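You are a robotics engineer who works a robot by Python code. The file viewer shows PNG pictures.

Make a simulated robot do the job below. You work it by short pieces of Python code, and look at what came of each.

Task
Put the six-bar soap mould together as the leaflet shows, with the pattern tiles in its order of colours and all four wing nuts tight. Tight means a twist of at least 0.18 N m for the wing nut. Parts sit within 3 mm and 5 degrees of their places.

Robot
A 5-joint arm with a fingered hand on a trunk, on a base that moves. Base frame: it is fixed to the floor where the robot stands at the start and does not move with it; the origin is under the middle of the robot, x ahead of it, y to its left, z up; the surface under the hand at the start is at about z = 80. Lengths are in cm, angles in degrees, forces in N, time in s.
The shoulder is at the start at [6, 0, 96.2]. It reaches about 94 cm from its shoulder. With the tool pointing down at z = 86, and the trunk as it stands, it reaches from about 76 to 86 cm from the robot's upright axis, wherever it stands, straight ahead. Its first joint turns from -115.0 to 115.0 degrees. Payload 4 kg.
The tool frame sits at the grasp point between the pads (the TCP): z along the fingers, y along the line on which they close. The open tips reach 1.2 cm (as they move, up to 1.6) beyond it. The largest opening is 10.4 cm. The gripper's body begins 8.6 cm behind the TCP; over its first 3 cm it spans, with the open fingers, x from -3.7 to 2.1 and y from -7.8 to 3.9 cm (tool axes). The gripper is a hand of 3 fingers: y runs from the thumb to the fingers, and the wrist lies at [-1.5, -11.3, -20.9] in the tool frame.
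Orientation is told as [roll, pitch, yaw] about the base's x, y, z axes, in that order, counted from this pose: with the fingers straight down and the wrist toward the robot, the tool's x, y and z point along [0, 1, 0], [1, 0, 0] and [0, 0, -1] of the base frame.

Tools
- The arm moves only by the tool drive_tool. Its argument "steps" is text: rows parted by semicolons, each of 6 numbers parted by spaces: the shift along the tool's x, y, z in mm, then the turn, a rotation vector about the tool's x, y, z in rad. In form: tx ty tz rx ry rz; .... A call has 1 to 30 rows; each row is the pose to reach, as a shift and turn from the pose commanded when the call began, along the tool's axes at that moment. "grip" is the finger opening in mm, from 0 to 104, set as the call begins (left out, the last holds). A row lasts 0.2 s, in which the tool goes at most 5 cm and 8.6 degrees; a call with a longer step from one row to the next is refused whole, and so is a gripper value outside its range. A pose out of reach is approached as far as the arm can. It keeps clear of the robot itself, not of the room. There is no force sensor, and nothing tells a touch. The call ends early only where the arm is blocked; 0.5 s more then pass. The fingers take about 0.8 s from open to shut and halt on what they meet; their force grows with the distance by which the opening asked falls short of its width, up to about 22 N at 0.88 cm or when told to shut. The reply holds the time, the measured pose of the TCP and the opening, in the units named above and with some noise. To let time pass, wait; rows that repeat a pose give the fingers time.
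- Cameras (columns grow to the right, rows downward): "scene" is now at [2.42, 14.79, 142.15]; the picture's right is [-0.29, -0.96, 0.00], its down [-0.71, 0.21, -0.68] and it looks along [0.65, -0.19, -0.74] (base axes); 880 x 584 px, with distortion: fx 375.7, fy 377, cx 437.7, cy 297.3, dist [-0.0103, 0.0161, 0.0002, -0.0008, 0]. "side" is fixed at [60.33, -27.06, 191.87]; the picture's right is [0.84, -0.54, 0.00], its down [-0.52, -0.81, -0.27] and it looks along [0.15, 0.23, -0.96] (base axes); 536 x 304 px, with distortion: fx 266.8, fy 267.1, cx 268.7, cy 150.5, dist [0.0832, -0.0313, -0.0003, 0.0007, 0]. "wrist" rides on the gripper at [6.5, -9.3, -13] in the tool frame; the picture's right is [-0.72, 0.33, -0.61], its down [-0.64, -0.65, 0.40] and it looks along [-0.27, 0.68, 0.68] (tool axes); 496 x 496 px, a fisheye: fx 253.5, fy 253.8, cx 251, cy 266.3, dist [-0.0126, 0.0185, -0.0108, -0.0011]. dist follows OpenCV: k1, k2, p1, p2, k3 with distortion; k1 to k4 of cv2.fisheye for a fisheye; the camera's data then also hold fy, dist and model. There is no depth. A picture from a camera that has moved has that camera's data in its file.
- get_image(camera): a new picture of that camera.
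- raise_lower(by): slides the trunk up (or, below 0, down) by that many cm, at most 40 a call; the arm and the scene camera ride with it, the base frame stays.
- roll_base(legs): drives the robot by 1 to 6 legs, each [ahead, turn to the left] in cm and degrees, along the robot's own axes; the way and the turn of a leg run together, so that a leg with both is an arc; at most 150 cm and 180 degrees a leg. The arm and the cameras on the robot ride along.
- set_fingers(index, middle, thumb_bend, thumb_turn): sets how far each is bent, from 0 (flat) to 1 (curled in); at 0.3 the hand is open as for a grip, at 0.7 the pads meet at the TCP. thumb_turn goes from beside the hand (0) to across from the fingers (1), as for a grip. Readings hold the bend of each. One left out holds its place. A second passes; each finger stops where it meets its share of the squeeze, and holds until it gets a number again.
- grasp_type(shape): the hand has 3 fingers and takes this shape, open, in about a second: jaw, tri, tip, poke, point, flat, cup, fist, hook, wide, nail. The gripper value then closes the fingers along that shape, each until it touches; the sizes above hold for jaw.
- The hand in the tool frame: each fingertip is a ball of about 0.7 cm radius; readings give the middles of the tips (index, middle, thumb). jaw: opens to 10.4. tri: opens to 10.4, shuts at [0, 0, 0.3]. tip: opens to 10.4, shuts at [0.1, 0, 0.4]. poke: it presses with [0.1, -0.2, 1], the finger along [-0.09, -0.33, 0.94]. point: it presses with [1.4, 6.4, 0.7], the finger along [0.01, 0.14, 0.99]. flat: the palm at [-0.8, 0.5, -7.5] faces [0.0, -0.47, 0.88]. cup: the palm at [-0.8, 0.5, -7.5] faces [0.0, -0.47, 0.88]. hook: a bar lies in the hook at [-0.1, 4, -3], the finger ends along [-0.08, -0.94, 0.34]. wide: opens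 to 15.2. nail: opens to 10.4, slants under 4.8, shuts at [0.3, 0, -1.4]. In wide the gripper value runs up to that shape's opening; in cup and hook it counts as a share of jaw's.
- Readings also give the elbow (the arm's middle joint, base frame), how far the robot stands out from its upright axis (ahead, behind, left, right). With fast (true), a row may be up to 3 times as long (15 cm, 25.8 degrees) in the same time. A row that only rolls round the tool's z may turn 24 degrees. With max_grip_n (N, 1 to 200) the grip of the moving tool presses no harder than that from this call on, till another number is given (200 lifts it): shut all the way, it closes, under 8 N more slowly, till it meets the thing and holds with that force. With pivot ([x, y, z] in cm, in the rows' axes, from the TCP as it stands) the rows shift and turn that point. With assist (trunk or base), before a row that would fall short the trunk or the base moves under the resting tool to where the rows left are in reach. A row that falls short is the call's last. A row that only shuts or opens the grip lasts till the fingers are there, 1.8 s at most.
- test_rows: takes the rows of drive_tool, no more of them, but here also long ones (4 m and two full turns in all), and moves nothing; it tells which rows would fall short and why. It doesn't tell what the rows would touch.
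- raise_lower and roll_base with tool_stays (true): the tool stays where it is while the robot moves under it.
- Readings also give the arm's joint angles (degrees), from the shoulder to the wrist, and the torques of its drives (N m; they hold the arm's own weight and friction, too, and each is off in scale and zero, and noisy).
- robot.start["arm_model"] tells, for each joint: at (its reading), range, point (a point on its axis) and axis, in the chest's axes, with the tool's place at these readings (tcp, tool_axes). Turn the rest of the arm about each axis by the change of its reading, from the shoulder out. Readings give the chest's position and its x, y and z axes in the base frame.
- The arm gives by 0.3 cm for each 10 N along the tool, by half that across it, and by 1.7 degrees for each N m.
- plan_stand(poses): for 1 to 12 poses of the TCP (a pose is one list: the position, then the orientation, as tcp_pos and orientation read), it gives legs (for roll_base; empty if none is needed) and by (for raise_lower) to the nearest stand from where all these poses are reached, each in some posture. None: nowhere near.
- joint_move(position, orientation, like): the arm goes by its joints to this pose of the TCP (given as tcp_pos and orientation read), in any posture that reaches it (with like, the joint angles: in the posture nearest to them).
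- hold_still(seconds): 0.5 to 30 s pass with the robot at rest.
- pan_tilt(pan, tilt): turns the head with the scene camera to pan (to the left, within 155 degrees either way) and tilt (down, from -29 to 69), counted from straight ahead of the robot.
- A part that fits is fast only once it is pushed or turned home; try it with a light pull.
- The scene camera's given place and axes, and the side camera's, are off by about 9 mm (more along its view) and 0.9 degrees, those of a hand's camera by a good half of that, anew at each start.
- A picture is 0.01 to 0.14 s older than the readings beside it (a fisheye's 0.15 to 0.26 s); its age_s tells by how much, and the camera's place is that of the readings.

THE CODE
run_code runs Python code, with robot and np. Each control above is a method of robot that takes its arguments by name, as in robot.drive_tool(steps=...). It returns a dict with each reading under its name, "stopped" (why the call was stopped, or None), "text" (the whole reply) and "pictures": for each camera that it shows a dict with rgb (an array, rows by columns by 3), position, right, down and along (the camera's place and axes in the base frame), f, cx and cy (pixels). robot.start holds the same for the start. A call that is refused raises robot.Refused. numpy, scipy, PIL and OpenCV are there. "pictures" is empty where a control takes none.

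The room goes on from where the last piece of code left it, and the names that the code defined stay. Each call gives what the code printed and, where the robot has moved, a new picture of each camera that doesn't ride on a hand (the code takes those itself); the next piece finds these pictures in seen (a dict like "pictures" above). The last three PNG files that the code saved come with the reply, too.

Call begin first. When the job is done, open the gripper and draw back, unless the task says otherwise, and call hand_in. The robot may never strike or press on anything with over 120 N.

Request:
begin()

```text
The code runs in /workdir/runs/start0.
time_s: 0.0
tcp_pos: [56.34, 36.69, 101.89]
orientation: [0.1, 0.0, 34.4]
finger_gap: 10.36
shape: jaw
bend: [0.3, 0.3, 0.3, 0.97]
fingertips: [[0.65, 5.79, 0.31], [-1.15, 5.82, 0.48], [0.0, -5.88, 0.22]]
joint angles: [-34.5, 20.8, 0.0, 81.3, 0.0, 41.0, 0.1]
joint torques: [-0.24, -17.98, -1.36, -8.73, 0.17, -0.52, 0.2]
elbow: [18.49, 8.95, 126.43]
trunk travel left (down, up): [-47.5, 51.5]
robot x, y, heading: [0.09, -0.06, 0.1]
stands out: [63.9, 28.6, 41.5, 32.6]
chest position: [0.05, 0.08, 96.14]
chest axes: [[1.0, 0.0, 0.0], [0.0, 1.0, -0.0002], [0.0, 0.0002, 1.0]]
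head pan, tilt: [-16.7, 47.5]
at 0 s; pictures: scene, side
```

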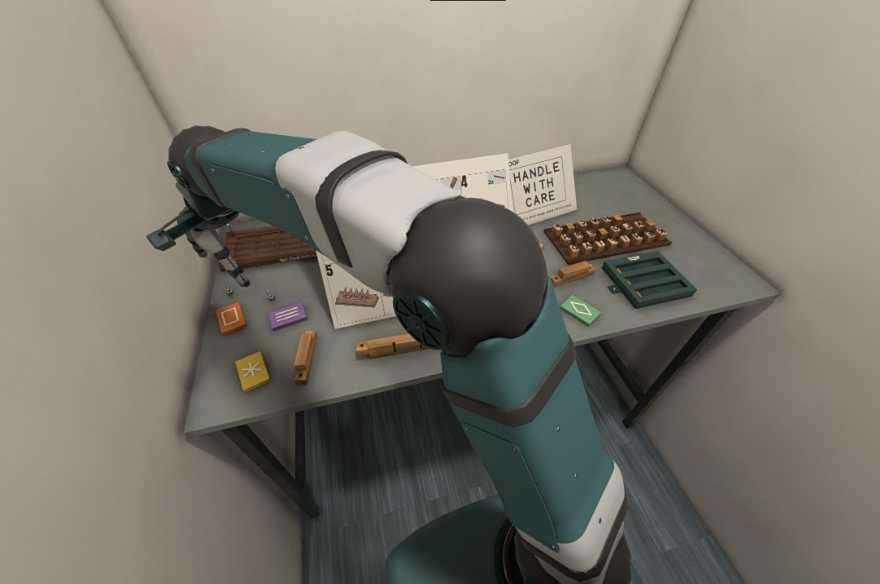

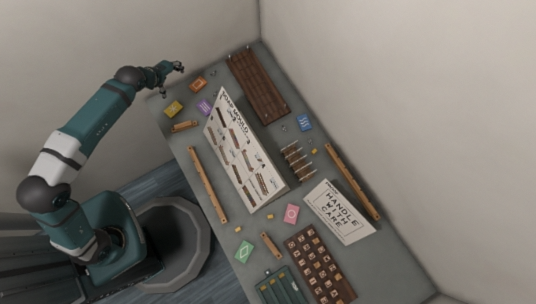

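```python
import json
from PIL import Image
for k,v in robot.start.items():
    if k!='pictures': print(k, v)
for k,v in robot.start['pictures'].items():
    print(k,{a:b for a,b in v.items() if a!='rgb'})
r=robot.get_image(camera='wrist')
print(r['text'])
p=r['pictures']['wrist']
print({a:b for a,b in p.items() if a!='rgb'})
Image.fromarray(p['rgb']).resize((992,992),Image.LANCZOS).save('w.png')
Image.fromarray(robot.start['pictures']['side']['rgb']).resize((536*3,304*3),Image.LANCZOS).save('side.png')
Image.fromarray(robot.start['pictures']['scene']['rgb']).resize((880*2,584*2),Image.LANCZOS).save('scene.png')
import os,time; print(os.listdir('.'))
```

```text
stopped None
text time_s: 0.0
tcp_pos: [56.34, 36.69, 101.89]
orientation: [0.1, 0.0, 34.4]
finger_gap: 10.36
shape: jaw
bend: [0.3, 0.3, 0.3, 0.97]
fingertips: [[0.65, 5.79, 0.31], [-1.15, 5.82, 0.48], [0.0, -5.88, 0.22]]
joint angles: [-34.5, 20.8, 0.0, 81.3, 0.0, 41.0, 0.1]
joint torques: [-0.24, -17.98, -1.36, -8.73, 0.17, -0.52, 0.2]
elbow: [18.49, 8.95, 126.43]
trunk travel left (down, up): [-47.5, 51.5]
robot x, y, heading: [0.09, -0.06, 0.1]
stands out: [63.9, 28.6, 41.5, 32.6]
chest position: [0.05, 0.08, 96.14]
chest axes: [[1.0, 0.0, 0.0], [0.0, 1.0, -0.0002], [0.0, 0.0002, 1.0]]
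head pan, tilt: [-16.7, 47.5]
time_s 0.0
tcp_pos [56.34, 36.69, 101.89]
orientation [0.1, 0.0, 34.4]
finger_gap 10.36
shape jaw
bend [0.3, 0.3, 0.3, 0.97]
fingertips [[0.65, 5.79, 0.31], [-1.15, 5.82, 0.48], [0.0, -5.88, 0.22]]
joint angles [-34.5, 20.8, 0.0, 81.3, 0.0, 41.0, 0.1]
joint torques [-0.24, -17.98, -1.36, -8.73, 0.17, -0.52, 0.2]
elbow [18.49, 8.95, 126.43]
trunk travel left (down, up) [-47.5, 51.5]
robot x, y, heading [0.09, -0.06, 0.1]
stands out [63.9, 28.6, 41.5, 32.6]
chest position [0.05, 0.08, 96.14]
chest axes [[1.0, 0.0, 0.0], [0.0, 1.0, -0.0002], [0.0, 0.0002, 1.0]]
head pan, tilt [-16.7, 47.5]
arm_model {'at': [-34.53, 20.76, 0.0, 81.27, 0.0, 40.95, 0.12], 'range': [[-112.0, 112.0], [-18.0, 155.0], [0.0, 0.0], [2.0, 147.0], [0.0, 0.0], [-115.0, 115.0], [-172.0, 172.0]], 'point': [[6.0, -0.01, -9.99], [6.0, -0.02, 0.01], [8.97, 2.03, 9.53], [18.79, 8.78, 30.42], [28.57, 15.51, 31.71], [48.0, 28.88, 26.68], [51.48, 31.27, 21.09]], 'axis': [[0.0, 0.0002, -1.0], [-0.5668, 0.8239, 0.0001], [0.0, 0.0, 0.0], [-0.5668, 0.8239, 0.0001], [0.0, 0.0, 0.0], [-0.5668, 0.8239, 0.0001], [0.4959, 0.3413, -0.7985]], 'slides': [False, False, False, False, False, False, False], 'tcp': [56.5, 36.57, 5.76], 'tool_axes': [[-0.5654, 0.8248, 0.0014], [0.8248, 0.5654, 0.0002], [-0.0006, 0.0013, -1.0]]}
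scene {'position': array([  2.42,  14.79, 142.15]), 'right': array([-2.866e-01, -9.580e-01,  2.000e-04]), 'down': array([-0.7063,  0.2112, -0.6757]), 'along': array([ 0.6473, -0.1938, -0.7372]), 'f': 375.7, 'cx': 437.7, 'cy': 297.3, 'fy': 377.0, 'dist': array([-0.0103,  0.0161,  0.0002, -0.0008,  0.    ]), 'model': 'radial', 'age_s': 0.053}
wrist {'position': array([ 45.17,  36.69, 114.82]), 'right': array([ 0.6753, -0.4101,  0.6131]), 'down': array([-0.1774, -0.8971, -0.4046]), 'along': array([ 0.7159,  0.1644, -0.6786]), 'f': 253.5, 'cx': 251.0, 'cy': 266.3, 'fy': 253.8, 'dist': array([-0.0126,  0.0185, -0.0108, -0.0011]), 'model': 'fisheye', 'age_s': 0.184}
side {'position': array([ 60.33, -27.06, 191.87]), 'right': array([ 0.8429, -0.5381,  0.    ]), 'down': array([-0.518 , -0.8114, -0.2707]), 'along': array([ 0.1457,  0.2282, -0.9627]), 'f': 266.8, 'cx': 268.7, 'cy': 150.5, 'fy': 267.1, 'dist': array([ 0.0832, -0.0313, -0.0003,  0.0007,  0.    ]), 'model': 'radial', 'age_s': 0.028}
taken
{'position': array([ 45.17,  36.69, 114.82]), 'right': array([ 0.6753, -0.4101,  0.6131]), 'down': array([-0.1774, -0.8971, -0.4046]), 'along': array([ 0.7159,  0.1644, -0.6786]), 'f': 253.5, 'cx': 251.0, 'cy': 266.3, 'fy': 253.8, 'dist': array([-0.0126,  0.0185, -0.0108, -0.0011]), 'model': 'fisheye', 'age_s': 0.184}
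['now.json', '.link', '.new', '.mark', 'scene.png', 'w.png', '.shown', 'printed.txt', 'pics', 'side.png']
at 0 s; pictures: w.png, side.png, scene.png
```

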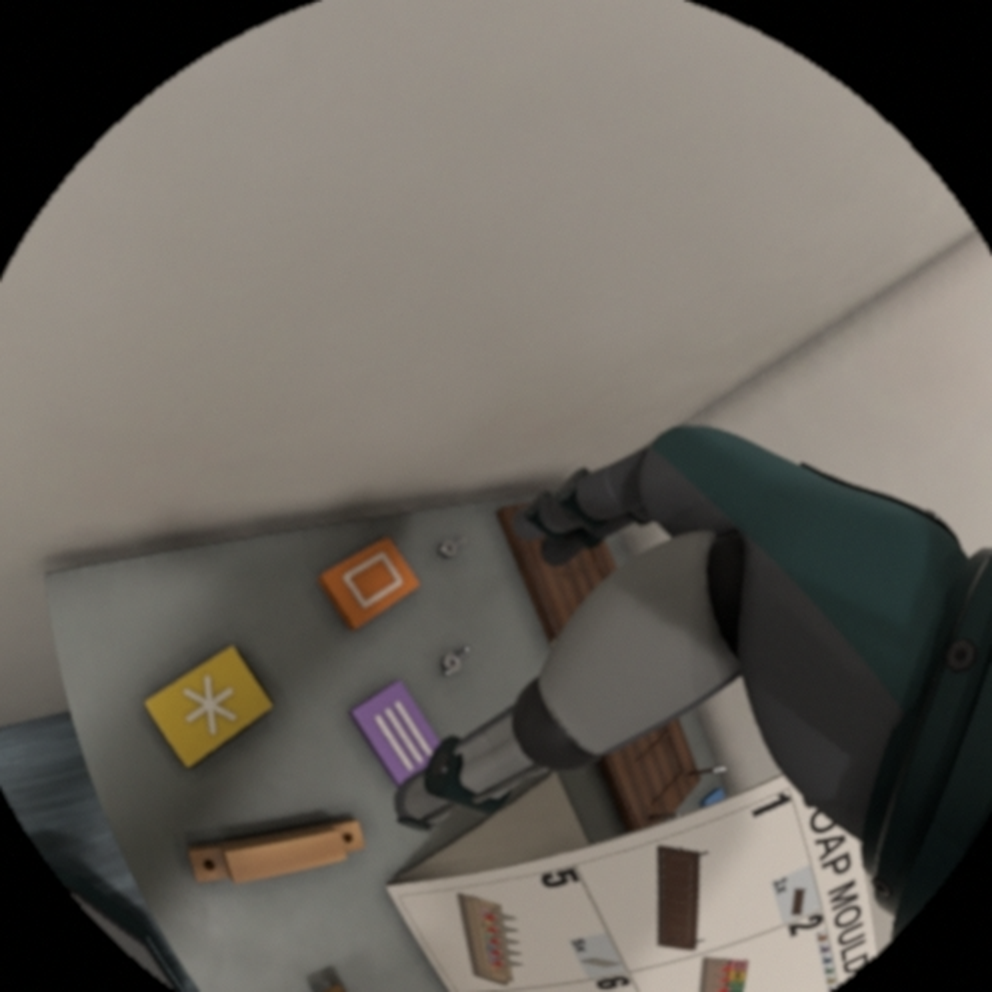

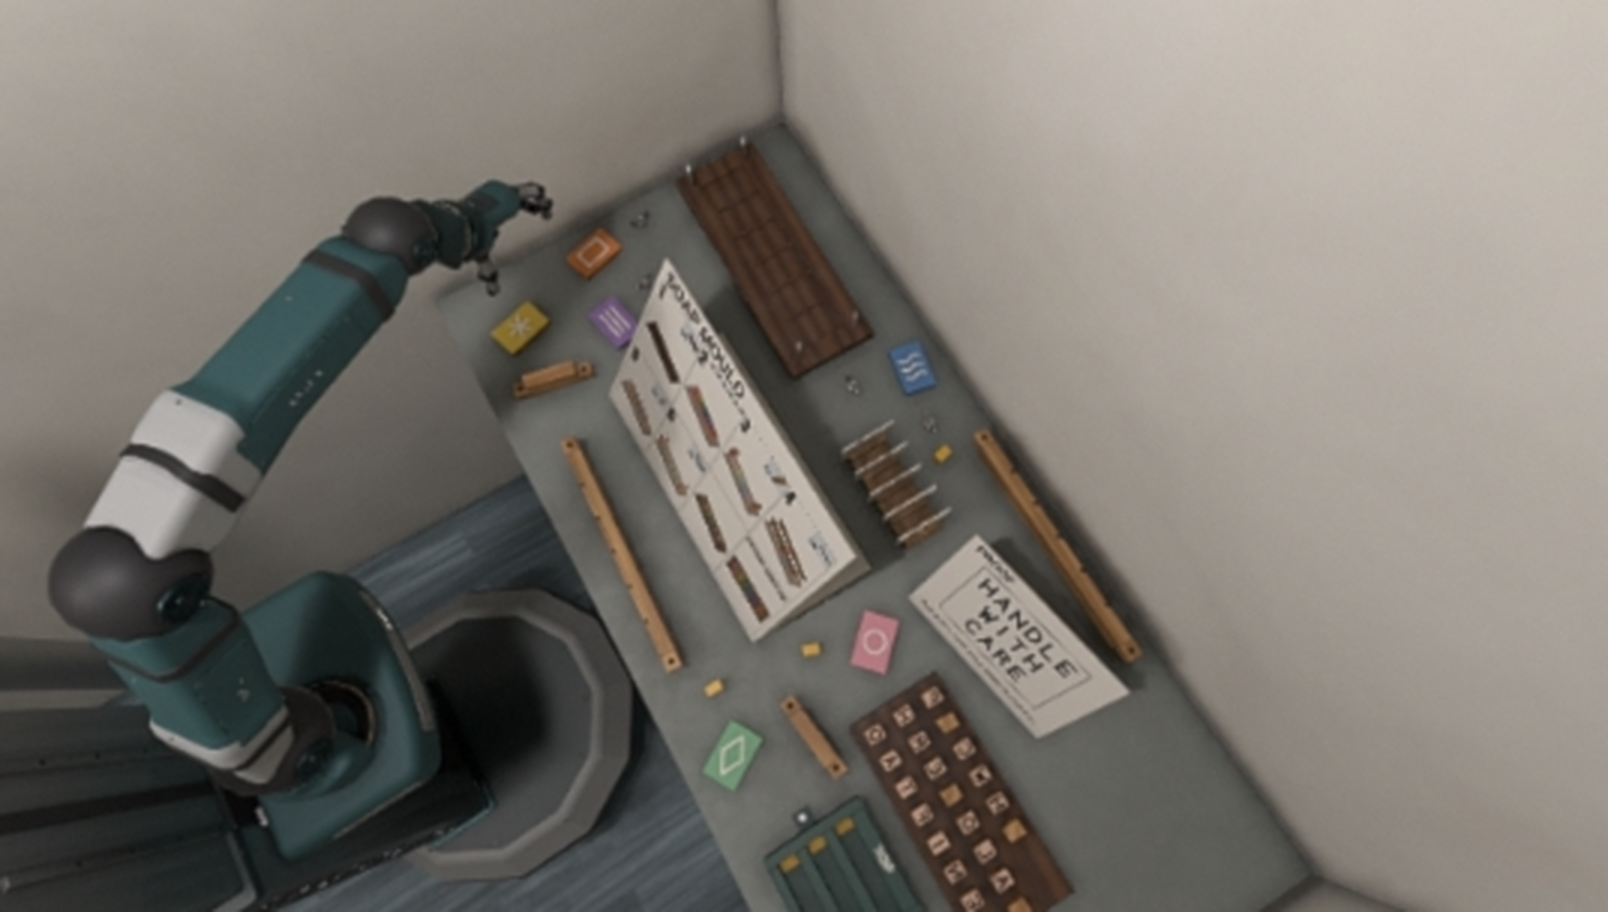

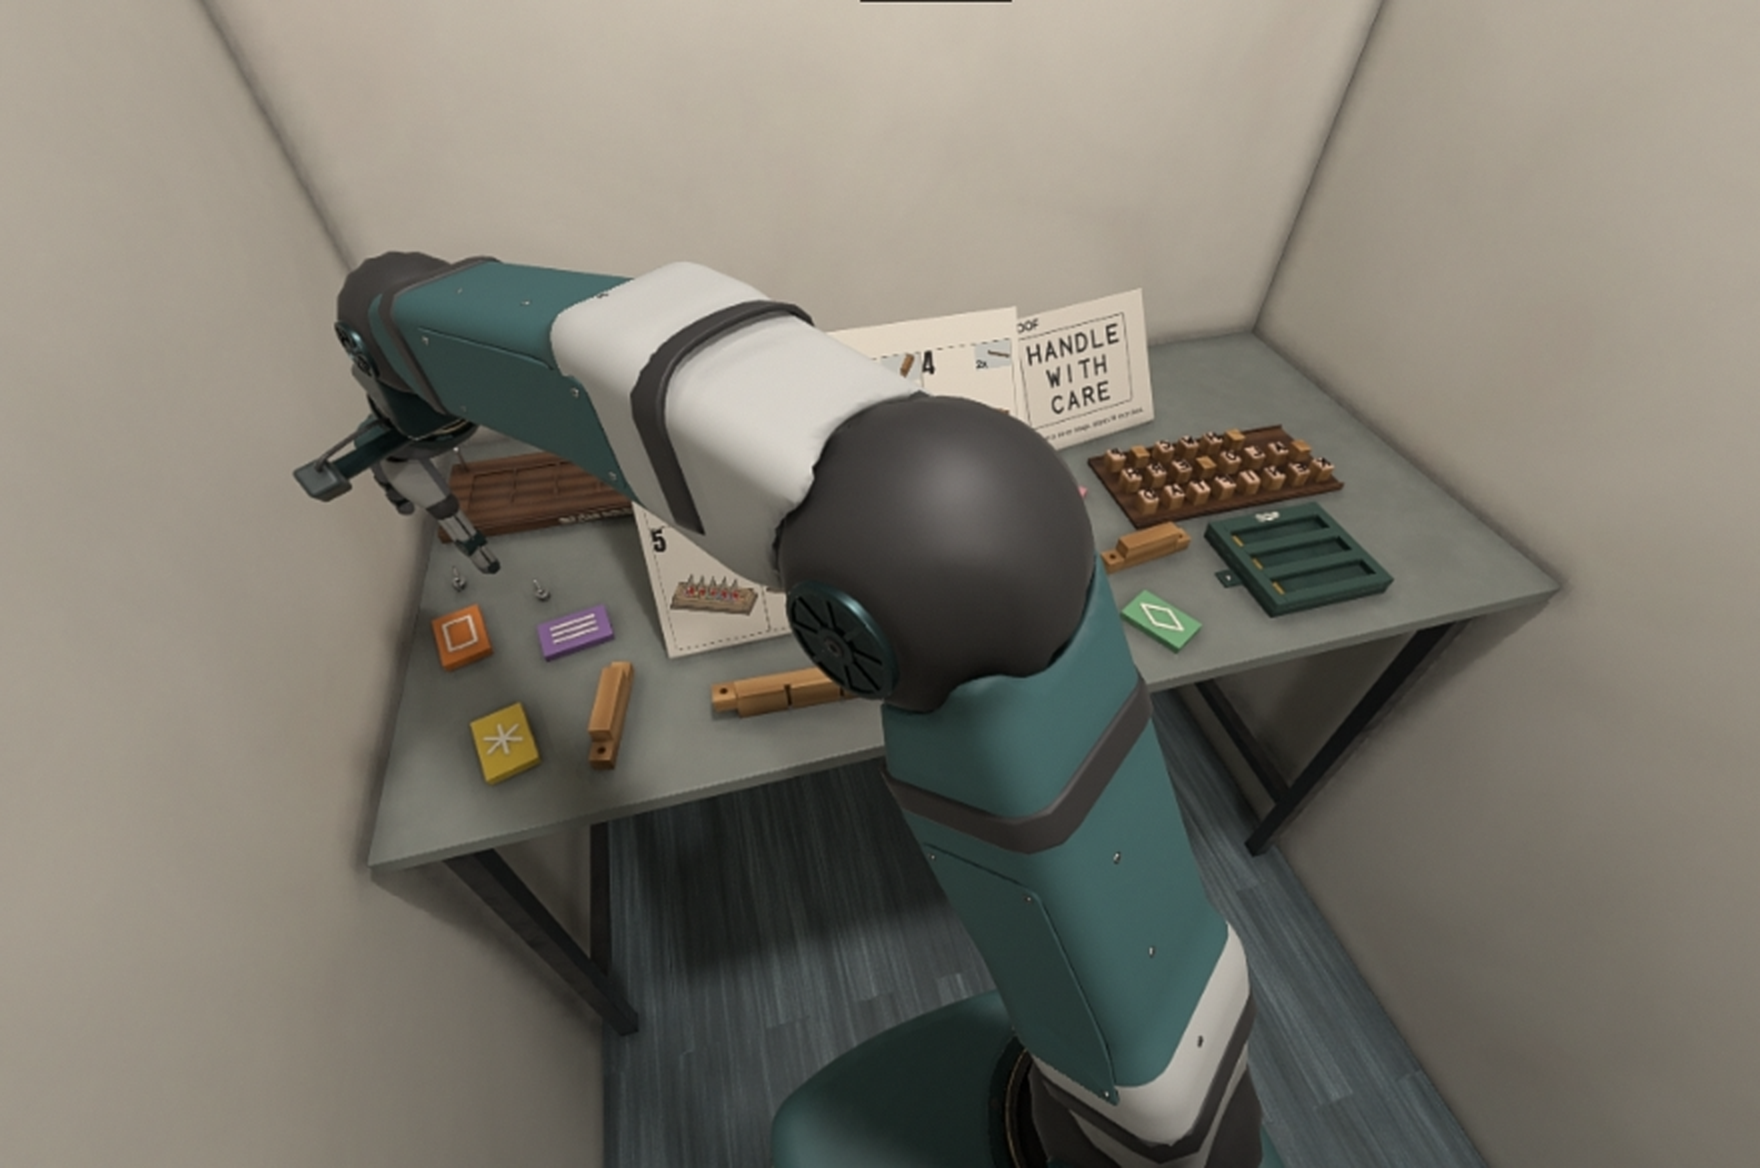

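```python
lib = r'''
import numpy as np, cv2, pickle, os, time
from PIL import Image, ImageDraw
from scipy.spatial.transform import Rotation as Rot
from scipy.optimize import least_squares
np.set_printoptions(precision=3, suppress=True, linewidth=160)
R0=np.array([[0,1,0],[1,0,0],[0,0,-1.]]).T
def ori2R(o): return Rot.from_euler('xyz',o,degrees=True).as_matrix()@R0
def R2ori(R): return Rot.from_matrix(R@R0.T).as_euler('xyz',degrees=True)
def ortho(M):
    u,s,v=np.linalg.svd(M); return u@v
def camR(p): return ortho(np.array([p['right'],p['down'],p['along']],float).T)
def camK(p): return np.array([[p['f'],0,p['cx']],[0,p.get('fy',p['f']),p['cy']],[0,0,1.]])
def proj(p,X):
    X=np.atleast_2d(np.array(X,float)); c=(X-np.array(p['position']))@camR(p)
    d=np.array(p['dist'],float)
    if p['model']=='fisheye':
        r=np.hypot(c[:,0],c[:,1])+1e-12; th=np.arctan2(r,c[:,2])
        td=th*(1+d[0]*th**2+d[1]*th**4+d[2]*th**6+d[3]*th**8)
        x=c[:,0]/r*td; y=c[:,1]/r*td
    else:
        a=c[:,0]/c[:,2]; b=c[:,1]/c[:,2]; r2=a*a+b*b
        k=1+d[0]*r2+d[1]*r2**2+d[4]*r2**3
        x=a*k+2*d[2]*a*b+d[3]*(r2+2*a*a); y=b*k+d[2]*(r2+2*b*b)+2*d[3]*a*b
    return np.stack([p['f']*x+p['cx'],p['fy']*y+p['cy']],1)
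def raycam(p,uv):
    uv=np.atleast_2d(np.array(uv,float)); d=np.array(p['dist'],float)
    x=(uv[:,0]-p['cx'])/p['f']; y=(uv[:,1]-p['cy'])/p['fy']
    if p['model']=='fisheye':
        td=np.hypot(x,y)+1e-12; th=td.copy()
        for i in range(20): th=td/(1+d[0]*th**2+d[1]*th**4+d[2]*th**6+d[3]*th**8)
        c=np.stack([x/td*np.sin(th),y/td*np.sin(th),np.cos(th)],1)
    else:
        a,b=x.copy(),y.copy()
        for i in range(20):
            r2=a*a+b*b; k=1+d[0]*r2+d[1]*r2**2+d[4]*r2**3
            a=(x-(2*d[2]*a*b+d[3]*(r2+2*a*a)))/k; b=(y-(d[2]*(r2+2*b*b)+2*d[3]*a*b))/k
        c=np.stack([a,b,np.ones_like(a)],1); c/=np.linalg.norm(c,axis=1)[:,None]
    return c
def ray(p,uv): return raycam(p,uv)@camR(p).T
def onz(p,uv,z):
    d=ray(p,uv); o=np.array(p['position']); t=(z-o[2])/d[:,2]; return o+d*t[:,None]
def tri(obs):
    A=np.zeros((3,3)); b=np.zeros(3)
    for p,uv in obs:
        d=ray(p,uv)[0]; M=np.eye(3)-np.outer(d,d); A+=M; b+=M@np.array(p['position'])
    X=np.linalg.solve(A,b)
    return X,[float(np.round(np.linalg.norm(proj(p,X)[0]-uv),2)) for p,uv in obs]
def crop(p,box,s,name=None,grid=0,marks=None,gain=1.0):
    rgb=p['rgb'] if isinstance(p,dict) else p
    x0,y0,x1,y1=[int(v) for v in box]
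    if gain!=1.0: rgb=np.clip(rgb*gain,0,255).astype(np.uint8)
    im=Image.fromarray(rgb).crop((x0,y0,x1,y1)).resize((int((x1-x0)*s),int((y1-y0)*s)),Image.BICUBIC)
    d=ImageDraw.Draw(im)
    if grid:
        for x in range((x0//grid+1)*grid,x1,grid):
            X=(x-x0+.5)*s; d.line([X,0,X,8],fill=(255,255,0)); d.text((X+2,8),str(x),fill=(255,255,0))
            for y in range((y0//grid+1)*grid,y1,grid):
                Y=(y-y0+.5)*s; d.point([X,Y],fill=(255,255,0)); d.point([X+1,Y],fill=(255,255,0))
        for y in range((y0//grid+1)*grid,y1,grid):
            Y=(y-y0+.5)*s; d.line([0,Y,8,Y],fill=(255,255,0)); d.text((10,Y-5),str(y),fill=(255,255,0))
    if marks is not None:
        for u,v in marks:
            X=(u-x0+.5)*s; Y=(v-y0+.5)*s; d.line([X-4,Y,X+4,Y],fill=(255,0,0)); d.line([X,Y-4,X,Y+4],fill=(255,0,0))
    if name: im.save(name)
    return im
'''
open('lib1.py','w').write(lib); exec(lib)
sc=robot.start['pictures']['scene']; sd=robot.start['pictures']['side']; wr=robot.start['pictures']['wrist']
def s3(u,v): return (np.array([u,v])+.5)/3-.5
def s2(u,v): return (np.array([u,v])+.5)/2-.5
for n,uv in dict(tabFL=(437,298),tabBL=(783,123),tabBR=(1315,875),base1=(678,182),base2=(752,146),base3=(873,333),base4=(796,376),leafFL=(609,393),leafFR=(753,641),leafBR=(871,566),yellow=(520,328),orange=(594,253),purple=(612,322),blue=(912,367),pink=(875,642),green=(732,756),long1a=(571,445),long1b=(672,662),long2a=(984,438),long2b=(1131,653),rack=(895,485),nut1=(640,220),nut2=(645,283),nut3=(852,384),nut4=(930,424)).items():
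    print(n,onz(sd,s3(*uv),80)[0])
for n,uv in dict(tabFL=(370,866),tabFR=(1560,587),tabBR=(1256,331),yellow=(504,740),orange=(462,633),purple=(575,629),green=(1161,617),leafFL=(669,657)).items():
    print(n,onz(sc,s2(*uv),80)[0])
print('leaf TR',tri([(sd,s3(869,562)),(sc,s2(1017,307))]))
print('leaf TL',tri([(sd,s3(667,258)),(wr,s2(860,760))]))
print('sign TR',tri([(sd,s3(1130,692)),(sc,s2(1142,290))]))
print('yellow',tri([(sd,s3(520,328)),(sc,s2(504,738)),(wr,s2(209,706))]))
print('orange',tri([(sd,s3(594,253)),(sc,s2(461,632)),(wr,s2(373,580))]))
print(os.listdir('pics'))
```

```text
tabFL [43.232 49.826 80.   ]
tabBL [103.718  48.176  80.   ]
tabBR [100.686 -79.044  80.   ]
base1 [83.938 47.975 80.   ]
base2 [97.267 47.265 80.   ]
base3 [95.736  9.894 80.   ]
base4 [82.231 10.321 80.   ]
leafFL [57.522 22.86  80.   ]
leafFR [ 56.8  -18.95  80.  ]
leafBR [ 75.932 -19.165  80.   ]
yellow [51.366 38.976 80.   ]
orange [66.709 44.116 80.   ]
purple [63.412 32.569 80.   ]
blue [97.582  2.194 80.   ]
pink [ 70.673 -27.949  80.   ]
green [ 47.017 -29.768  80.   ]
long1a [49.076 18.78  80.   ]
long1b [ 46.241 -15.39   80.   ]
long2a [100.097 -12.531  80.   ]
long2b [ 98.745 -47.221  80.   ]
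rack [ 85.279 -11.4    80.   ]
nut1 [75.522 45.329 80.   ]
nut2 [70.814 35.552 80.   ]
nut3 [88.567  4.77  80.   ]
nut4 [94.743 -6.572 80.   ]
tabFL [39.621 48.163 80.   ]
tabFR [ 35.99  -76.183  80.   ]
tabBR [ 95.678 -78.991  80.   ]
yellow [49.248 37.804 80.   ]
orange [64.449 42.567 80.   ]
purple [61.551 30.938 80.   ]
green [ 44.944 -30.537  80.   ]
leafFL [54.81  21.638 80.   ]
leaf TR (array([ 72.225, -21.067, 103.828]), [2.53, 3.84])
leaf TL (array([ 71.696,  21.034, 107.746]), [1.23, 3.71])
sign TR (array([ 90.378, -49.104,  93.663]), [3.98, 4.8])
yellow (array([50.791, 39.06 , 78.547]), [1.83, 3.79, 3.21])
orange (array([66.717, 44.283, 78.454]), [1.58, 4.32, 0.94])
['001_scene.png', '000_scene.png', '000_wrist.json', '000_scene.json', '001_side.png', '001_side.json', '000_wrist.png', '002_wrist.png', '002_wrist.json', '000_side.json', '001_scene.json', '000_side.png']
at 0 s; pictures: none, as the robot has not moved
```

```python
lib = r'''
AM=robot.start['arm_model']
JI=[0,1,3,5,6]
QAT=np.array(AM['at'])[JI]; JP=np.array(AM['point'])[JI]; JA=np.array(AM['axis'])[JI]; JA=JA/np.linalg.norm(JA,axis=1)[:,None]
QR=np.array(AM['range'])[JI]
def T_(R,p):
    T=np.eye(4); T[:3,:3]=R; T[:3,3]=p; return T
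def rv(v): return Rot.from_rotvec(v).as_matrix()
def Rz(d): return rv([0,0,np.radians(d)])
def Rx(d): return rv([np.radians(d),0,0])
def Ry(d): return rv([0,np.radians(d),0])
inv=np.linalg.inv
TAT=T_(ortho(np.array(AM['tool_axes']).T),AM['tcp'])
def fkc(q,pts=False):
    T=np.eye(4); P=[]
    for i in range(5):
        P.append((T@np.r_[JP[i],1])[:3])
        R=rv(JA[i]*np.radians(q[i]-QAT[i])); T=T@T_(R,JP[i]-R@JP[i])
    return (T@TAT,np.array(P)) if pts else T@TAT
def getq(r): return np.array(r['joint angles'])[JI]
def getT(r): return T_(ori2R(r['orientation']),r['tcp_pos'])
def getC(r): return T_(ortho(np.array(r['chest axes']).T),r['chest position'])
def dT(A,B):
    D=inv(A)@B; return np.r_[D[:3,3],np.degrees(Rot.from_matrix(D[:3,:3]).as_rotvec())]
def rowtxt(T0,Ts):
    out=[]
    for T in Ts:
        D=inv(T0)@T; out.append(' '.join('%.5f'%v for v in np.r_[D[:3,3]*10,Rot.from_matrix(D[:3,:3]).as_rotvec()]))
    return '; '.join(out)
def brief(r):
    print('t',r['time_s'],'tcp',r['tcp_pos'],r['orientation'],'gap',r.get('finger_gap'),'q',getq(r),'bend',r.get('bend'),'stop',r['stopped'])
'''
open('lib2.py','w').write(lib); exec(lib)
r=robot.raise_lower(by=15); print(r['text'])
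C=getC(r); q=getq(r); T0=C@fkc(q); print(dT(getT(r),T0))
qs=[q+np.array([1,0,0,0,0])*d for d in np.linspace(0,85,23)[1:]]
txt=rowtxt(T0,[C@fkc(x) for x in qs])
print(robot.test_rows(steps=txt)['text'])
```

```text
time_s: 2.4
tcp_pos: [56.54, 36.56, 116.86]
orientation: [0.1, 0.0, 34.4]
finger_gap: 10.36
shape: jaw
bend: [0.3, 0.3, 0.3, 0.97]
fingertips: [[0.65, 5.79, 0.31], [-1.15, 5.82, 0.48], [0.0, -5.88, 0.22]]
joint angles: [-34.5, 20.7, 0.0, 81.4, 0.0, 40.9, 0.1]
joint torques: [0.15, -17.91, -0.51, -8.75, 0.12, -0.43, 0.14]
elbow: [18.74, 8.91, 141.54]
trunk travel left (down, up): [-62.5, 36.5]
robot x, y, heading: [0.09, -0.06, 0.1]
stands out: [63.9, 28.6, 41.5, 32.6]
chest position: [0.04, 0.08, 111.13]
chest axes: [[1.0, 0.0, 0.0], [0.0, 1.0, -0.0002], [0.0, 0.0002, 1.0]]
head pan, tilt: [-16.7, 47.5]
[ 0.041  0.008  0.009  0.014 -0.041 -0.017]
every row is in reach
fingertips at the last pose, as now bent (base frame): [[51.0, -51.2, 116.6], [49.7, -52.3, 116.5], [43.1, -42.5, 116.7]]
at 2 s; pictures: scene, side
```

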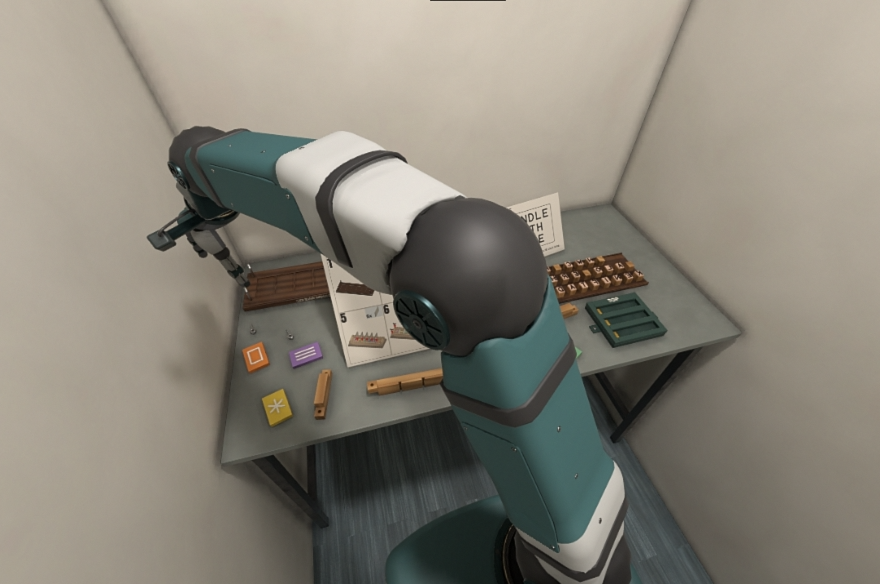

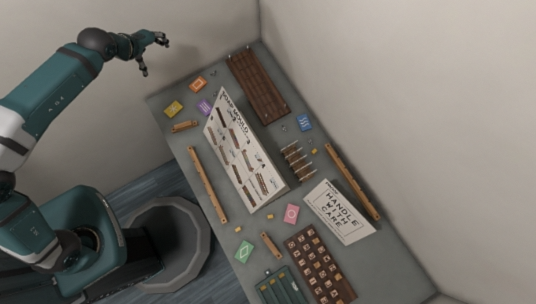

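```python
r=robot.drive_tool(steps=txt); print(r['text'], r['pictures'].keys())
r=robot.raise_lower(by=-22); brief(r)
r=robot.pan_tilt(pan=-12,tilt=35); brief(r); print(r['pictures'].keys())
p=robot.get_image(camera='scene')['pictures']['scene']; S1=p
crop(p,(280,170,600,420),5,'a.png')
```

```text
time_s: 7.3
tcp_pos: [46.78, -47.23, 117.06]
orientation: [-0.1, 0.2, -50.4]
finger_gap: 10.36
shape: jaw
bend: [0.3, 0.3, 0.3, 0.97]
fingertips: [[0.65, 5.79, 0.31], [-1.15, 5.82, 0.48], [0.0, -5.88, 0.22]]
joint angles: [50.6, 21.0, 0.0, 80.7, 0.0, 41.5, -0.1]
joint torques: [0.07, -18.13, -1.08, -8.87, 0.16, -0.5, 0.14]
elbow: [15.82, -12.01, 141.4]
joints allow a turn about the tool's z of: [0.0, 0.0]
trunk travel left (down, up): [-62.5, 36.5]
robot x, y, heading: [0.09, -0.06, 0.1]
stands out: [52.1, 28.6, 32.6, 54.4]
chest position: [0.05, 0.06, 111.13]
chest axes: [[1.0, 0.0, -0.0001], [0.0, 1.0, 0.0], [0.0001, 0.0, 1.0]]
head pan, tilt: [-16.7, 47.5] dict_keys([])
t 10.7 tcp [46.74, -47.34, 95.06] [-0.1, 0.1, -50.4] gap 10.36 q [50.7 21.  80.7 41.4 -0.2] bend [0.3, 0.3, 0.3, 0.97] stop None
t 11.8 tcp [46.74, -47.34, 95.01] [-0.1, 0.2, -50.4] gap 10.36 q [50.7 21.  80.8 41.4 -0.2] bend [0.3, 0.3, 0.3, 0.97] stop None
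dict_keys([])
at 12 s; pictures: scene, side, a.png
```

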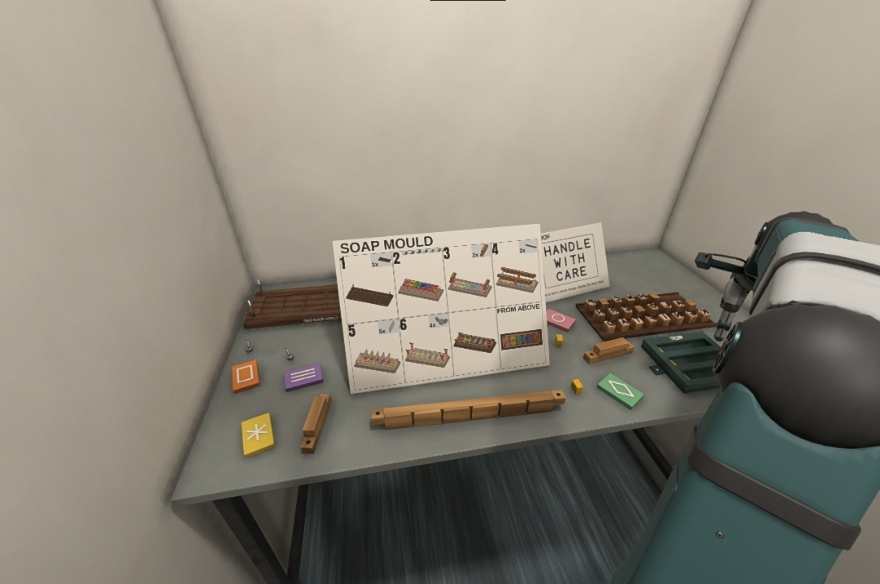

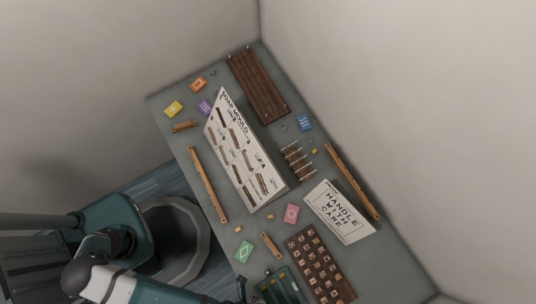

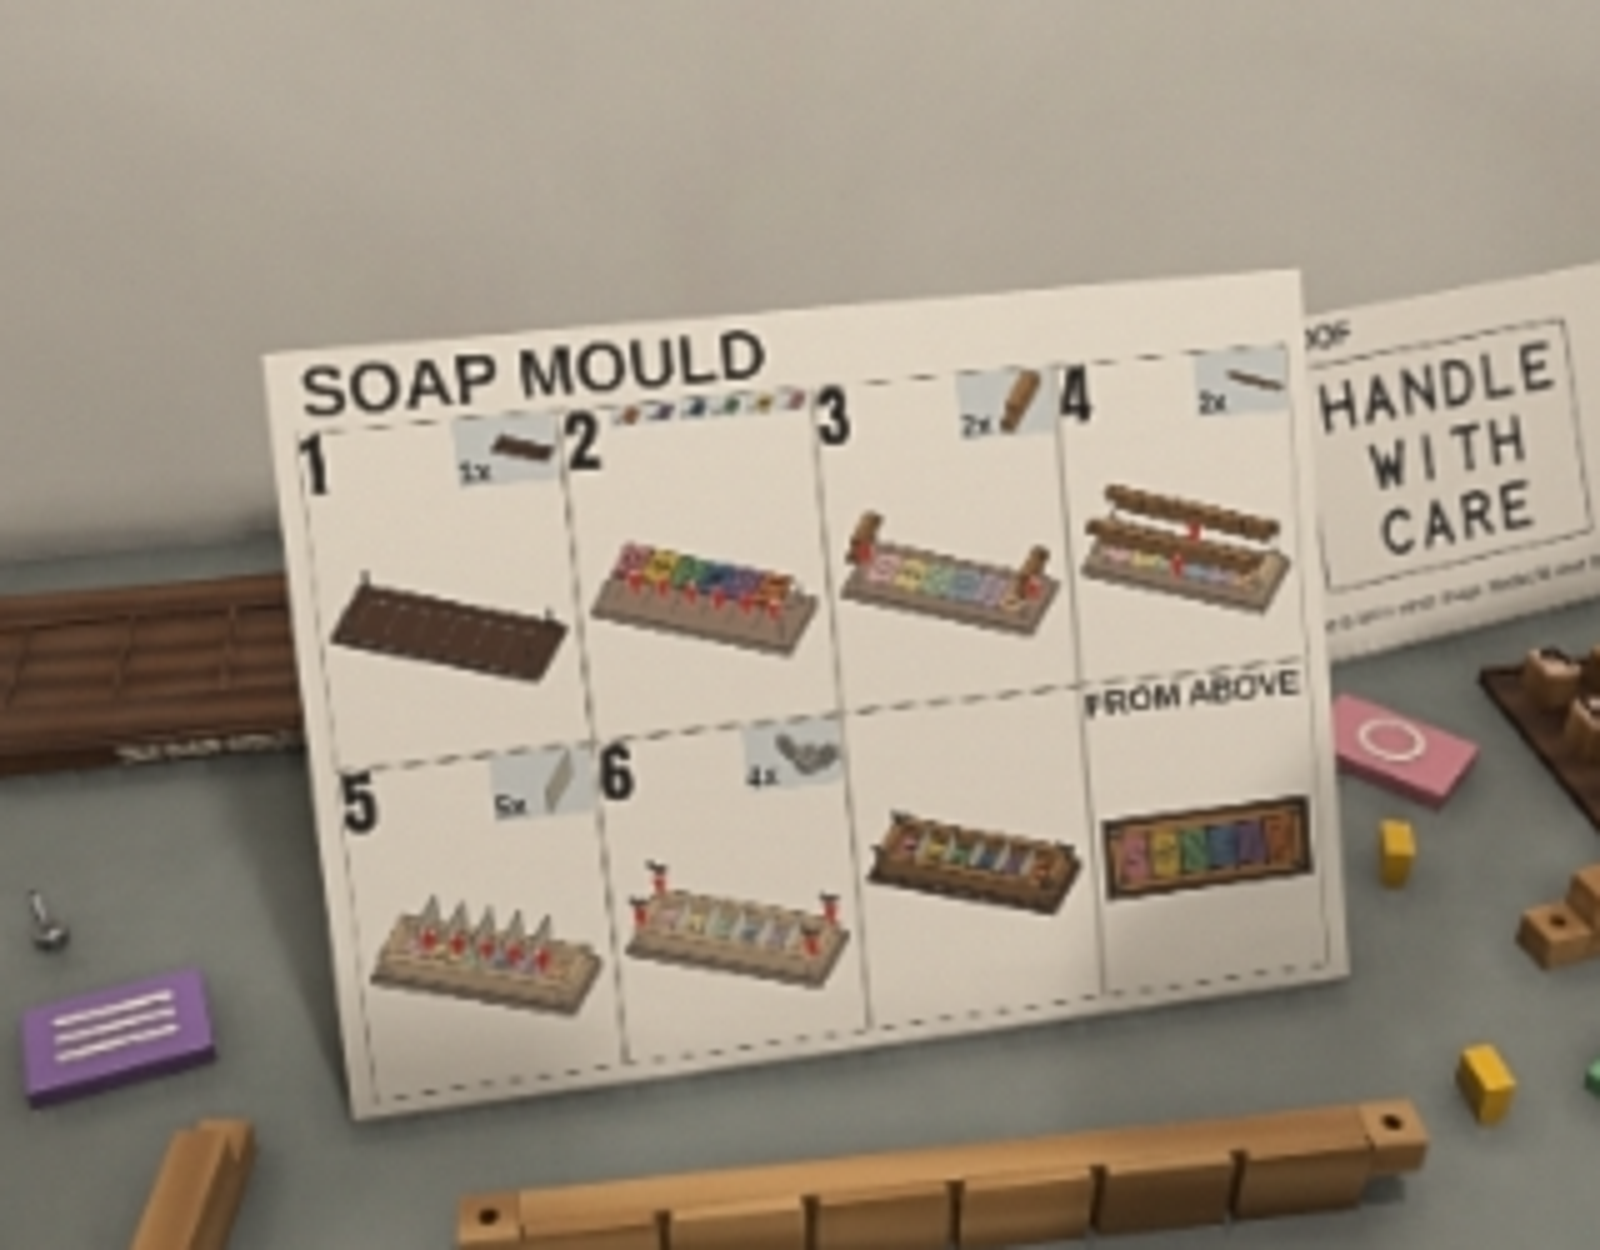

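```python
for s in ['0 0 0 0 0 0','1000 0 0 0 0 0','0 1000 0 0 0 0','0 0 -10 0 0 0','0 0 0 0 0 0.02','0 0 0 0 0 0.05','0 0 0 0 0 0.1','0 0 0 0 0.02 0','0 0 0 0 0.05 0']:
    t=robot.test_rows(steps=s); print(s,'->',t['text']); 
print({k:v for k,v in t.items() if k!='text'})
for i in range(6):
    r=robot.hold_still(seconds=0.5); brief(r); print(dT(getT(r),getC(r)@fkc(getq(r))), r['joint torques'], r['chest position'])
```

```text
0 0 0 0 0 0 -> every row is in reach
fingertips at the last pose, as now bent (base frame): [[50.9, -51.4, 94.7], [49.6, -52.6, 94.6], [43.0, -42.7, 94.8]]
1000 0 0 0 0 0 -> would fall short: row 1 (row 1: the arm can't take that pose from this posture; short by 96.5 cm and 2.0 degrees; no clear posture reaches the last pose from here; with assist the robot looks for a place from which the rows are in reach)
fingertips at the last pose, as now bent (base frame): [[128.2, 12.0, 94.7], [126.9, 10.9, 94.6], [120.3, 20.7, 94.8]]
0 1000 0 0 0 0 -> would fall short: row 1 (row 1: the arm is stretched; short by 86.7 cm and 0.0 degrees; no clear posture reaches the last pose from here; with assist the robot looks for a place from which the rows are in reach)
fingertips at the last pose, as now bent (base frame): [[114.3, -128.7, 94.7], [113.1, -129.9, 94.6], [106.4, -120.1, 94.8]]
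0 0 -10 0 0 0 -> every row is in reach
fingertips at the last pose, as now bent (base frame): [[50.9, -51.4, 95.7], [49.6, -52.6, 95.6], [43.0, -42.7, 95.8]]
0 0 0 0 0 0.02 -> every row is in reach
fingertips at the last pose, as now bent (base frame): [[50.8, -51.5, 94.7], [49.5, -52.6, 94.6], [43.1, -42.7, 94.8]]
0 0 0 0 0 0.05 -> every row is in reach
fingertips at the last pose, as now bent (base frame): [[50.7, -51.6, 94.7], [49.4, -52.7, 94.6], [43.2, -42.6, 94.8]]
0 0 0 0 0 0.1 -> would fall short: row 1 (row 1: the arm can't take that pose from this posture; short by 0.2 cm and 4.0 degrees; no clear posture reaches the last pose from here; with assist the robot looks for a place from which the rows are in reach)
fingertips at the last pose, as now bent (base frame): [[50.5, -51.8, 94.7], [49.1, -52.8, 94.6], [43.5, -42.4, 94.8]]
0 0 0 0 0.02 0 -> every row is in reach
fingertips at the last pose, as now bent (base frame): [[50.9, -51.4, 94.7], [49.6, -52.6, 94.6], [43.0, -42.7, 94.8]]
0 0 0 0 0.05 0 -> every row is in reach
fingertips at the last pose, as now bent (base frame): [[50.9, -51.4, 94.8], [49.6, -52.6, 94.6], [43.0, -42.7, 94.8]]
{'stopped': None, 'every row is in reach': '', 'fingertips at the last pose, as now bent (base frame)': [[50.9, -51.4, 94.8], [49.6, -52.6, 94.6], [43.0, -42.7, 94.8]], 'pictures': {}}
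t 12.3 tcp [46.84, -47.36, 95.08] [-0.1, 0.2, -50.4] gap 10.36 q [50.7 21.  80.8 41.4 -0.2] bend [0.3, 0.3, 0.3, 0.97] stop None
[-0.103 -0.071  0.019  0.023 -0.013  0.144] [-0.39, -18.71, -0.3, -9.24, 0.14, -0.55, 0.25] [0.04, -0.02, 89.29]
t 12.8 tcp [46.84, -47.36, 95.08] [-0.1, 0.2, -50.4] gap 10.36 q [50.7 21.  80.8 41.4 -0.2] bend [0.3, 0.3, 0.3, 0.97] stop None
[-0.103 -0.071  0.019  0.023 -0.013  0.144] [0.38, -17.63, -0.69, -8.29, 0.2, -0.52, 0.17] [0.04, -0.02, 89.29]
t 13.3 tcp [46.84, -47.36, 95.08] [-0.1, 0.2, -50.4] gap 10.36 q [50.7 21.  80.8 41.4 -0.2] bend [0.3, 0.3, 0.3, 0.97] stop None
[-0.103 -0.071  0.019  0.023 -0.013  0.144] [-0.06, -18.42, -1.07, -8.66, 0.1, -0.58, 0.17] [0.04, -0.02, 89.29]
t 13.9 tcp [46.84, -47.36, 95.08] [-0.1, 0.2, -50.4] gap 10.36 q [50.7 21.  80.8 41.4 -0.2] bend [0.3, 0.3, 0.3, 0.97] stop None
[-0.103 -0.071  0.019  0.023 -0.013  0.144] [-0.1, -18.14, -1.22, -8.7, 0.13, -0.54, 0.13] [0.04, -0.02, 89.29]
t 14.4 tcp [46.84, -47.36, 95.08] [-0.1, 0.2, -50.4] gap 10.36 q [50.7 21.  80.8 41.4 -0.2] bend [0.3, 0.3, 0.3, 0.97] stop None
[-0.103 -0.071  0.019  0.023 -0.013  0.144] [0.11, -17.81, -0.23, -8.65, 0.23, -0.6, 0.25] [0.04, -0.02, 89.29]
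t 14.9 tcp [46.84, -47.36, 95.08] [-0.1, 0.2, -50.4] gap 10.36 q [50.7 21.  80.8 41.4 -0.2] bend [0.3, 0.3, 0.3, 0.97] stop None
[-0.103 -0.071  0.019  0.023 -0.013  0.144] [0.06, -17.64, -1.45, -8.42, 0.2, -0.56, 0.24] [0.04, -0.02, 89.29]
at 15 s; pictures: scene, side
```

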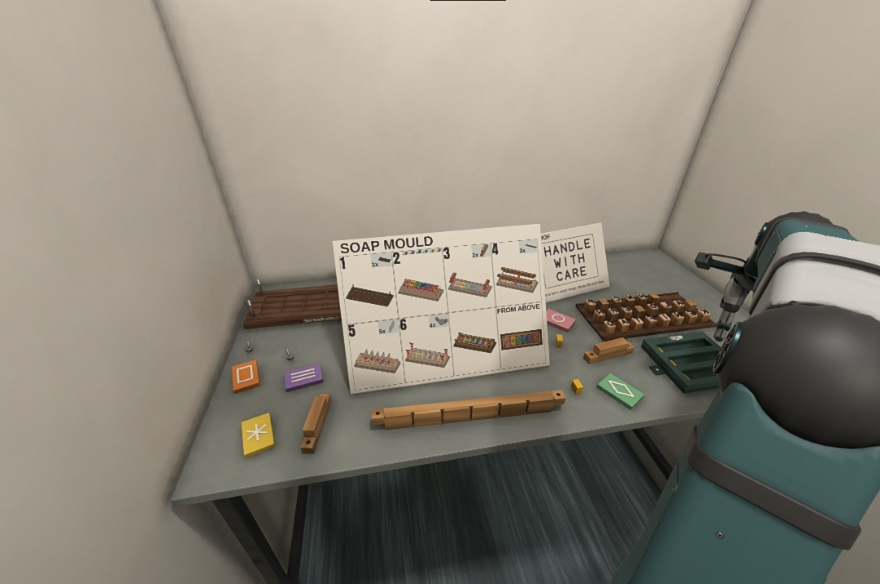

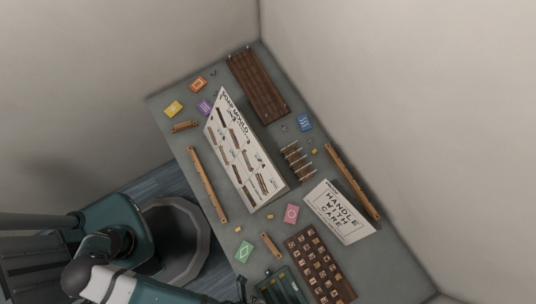

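```python
A_=np.array([0,0.602,0.7985]); 
A_=TAT[:3,:3].T@JA[4]; print('roll axis in tool',A_, 'pt',TAT[:3,:3].T@(JP[4]-TAT[:3,3]),'wrist',TAT[:3,:3].T@(JP[3]-TAT[:3,3]))
B_=np.cross(A_,[1,0,0]); B_/=np.linalg.norm(B_); X_=np.cross(B_,A_)
RH=np.array([X_,B_,A_]).T; print(RH)
fm=[]
t0=time.time()
for b in [0.0,0.1,0.2,0.3,0.4,0.5,0.6,0.7,0.8,0.9,1.0]:
    r=robot.set_fingers(index=b,middle=b,thumb_bend=0.1,thumb_turn=0.97)
    F=np.array(r['fingertips']); fm.append((r['bend'],F)); print(r['bend'],F[0],F[1],'H',F[0]@RH,F[1]@RH)
for b in [0.0,0.1,0.2,0.3,0.4,0.5,0.6,0.7,0.8,0.9,1.0]:
    r=robot.set_fingers(index=0.2,middle=0.2,thumb_bend=b,thumb_turn=0.97)
    F=np.array(r['fingertips']); fm.append((r['bend'],F)); print(r['bend'],F[2],'H',F[2]@RH)
print(time.time()-t0); print(r['text'])
```

```text
roll axis in tool [-0.     0.602  0.799] pt [ -1.512  -7.134 -15.334] wrist [ -1.507 -11.354 -20.925]
[[ 1.     0.    -0.   ]
 [ 0.     0.799  0.602]
 [ 0.    -0.602  0.799]]
[0.21, 0.07, 0.13, 0.93] [ 0.93  7.   -0.13] [-1.1   9.71 -1.26] H [0.93  5.669 4.109] [-1.1    8.513  4.837]
[0.12, 0.1, 0.12, 0.93] [ 0.87  8.1  -1.09] [-1.16  9.16 -0.8 ] H [0.87  7.125 4.004] [-1.16   7.797  4.874]
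[0.21, 0.2, 0.11, 0.93] [ 0.74  7.03 -0.31] [-1.05  7.62  0.14] H [0.74  5.801 3.983] [-1.05   6.001  4.698]
[0.33, 0.3, 0.11, 0.93] [0.58 5.43 0.36] [-0.97  5.98  0.39] H [0.58  4.12  3.555] [-0.97   4.541  3.91 ]
[0.29, 0.4, 0.11, 0.93] [0.6  5.98 0.19] [-1.21  4.63  0.4 ] H [0.6   4.661 3.751] [-1.21   3.457  3.106]
[0.34, 0.5, 0.11, 0.93] [0.58 5.07 0.51] [-1.08  3.31  0.35] H [0.58  3.742 3.459] [-1.08   2.433  2.272]
[0.48, 0.6, 0.1, 0.93] [0.64 3.07 0.7 ] [-1.1   1.95  0.38] H [0.64  2.031 2.407] [-1.1    1.329  1.477]
[0.67, 0.7, 0.1, 0.93] [0.62 0.83 0.48] [-1.13  0.72  0.44] H [0.62  0.374 0.883] [-1.13   0.31   0.785]
[0.75, 0.79, 0.09, 0.93] [ 0.54 -0.53 -0.42] [-0.96 -0.91 -1.29] H [ 0.54  -0.171 -0.654] [-0.96   0.05  -1.578]
[0.82, 0.89, 0.09, 0.93] [ 0.46 -1.55 -1.84] [-0.99 -1.51 -3.57] H [ 0.46  -0.131 -2.402] [-0.99   0.943 -3.76 ]
[0.9, 0.99, 0.09, 0.93] [ 0.32 -1.73 -3.81] [-0.91 -0.78 -5.58] H [ 0.32   0.911 -4.084] [-0.91   2.735 -4.926]
[0.74, 0.81, 0.12, 0.91] [ 0.7  -7.43 -0.46] H [ 0.7   -5.657 -4.839]
[0.41, 0.5, 0.18, 0.92] [ 0.64 -7.3  -0.38] H [ 0.64  -5.601 -4.697]
[0.25, 0.26, 0.24, 0.94] [ 0.57 -6.82 -0.06] H [ 0.57  -5.411 -4.152]
[0.2, 0.2, 0.34, 0.95] [ 0.52 -5.97  0.2 ] H [ 0.52  -4.888 -3.433]
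[0.2, 0.2, 0.33, 0.96] [ 0.27 -5.63  0.26] H [ 0.27  -4.653 -3.181]
[0.2, 0.2, 0.33, 0.97] [ 0.22 -4.97  0.34] H [ 0.22  -4.174 -2.72 ]
[0.2, 0.2, 0.6, 0.98] [ 0.28 -2.81  0.49] H [ 0.28  -2.539 -1.3  ]
[0.2, 0.2, 0.72, 0.99] [ 0.42 -0.95  0.41] H [ 0.42  -1.005 -0.244]
[0.2, 0.2, 0.91, 0.81] [ 0.79  0.74 -0.44] H [0.79  0.856 0.094]
[0.2, 0.2, 0.97, 0.73] [ 1.52  1.41 -0.69] H [1.52  1.541 0.298]
[0.2, 0.2, 1.0, 0.51] [ 2.73  2.24 -1.49] H [2.73  2.686 0.158]
16.09155011177063
time_s: 40.3
tcp_pos: [46.84, -47.36, 95.07]
orientation: [-0.1, 0.2, -50.4]
finger_gap: 3.94
shape: fingers
bend: [0.2, 0.2, 1.0, 0.51]
fingertips: [[0.67, 7.15, -0.31], [-1.07, 7.57, 0.08], [2.73, 2.24, -1.49]]
joint angles: [50.7, 21.0, 0.0, 80.8, 0.0, 41.4, -0.2]
joint torques: [0.07, -18.48, -0.82, -8.38, 0.28, -0.56, 0.21]
elbow: [15.94, -12.27, 119.6]
trunk travel left (down, up): [-40.5, 58.5]
robot x, y, heading: [0.09, -0.06, 0.1]
stands out: [53.0, 28.6, 32.6, 55.2]
chest position: [0.04, -0.02, 89.29]
chest axes: [[1.0, 0.0, 0.0], [0.0, 1.0, 0.0], [0.0, 0.0, 1.0]]
head pan, tilt: [-12.1, 35.1]
at 40 s; pictures: scene, side
```

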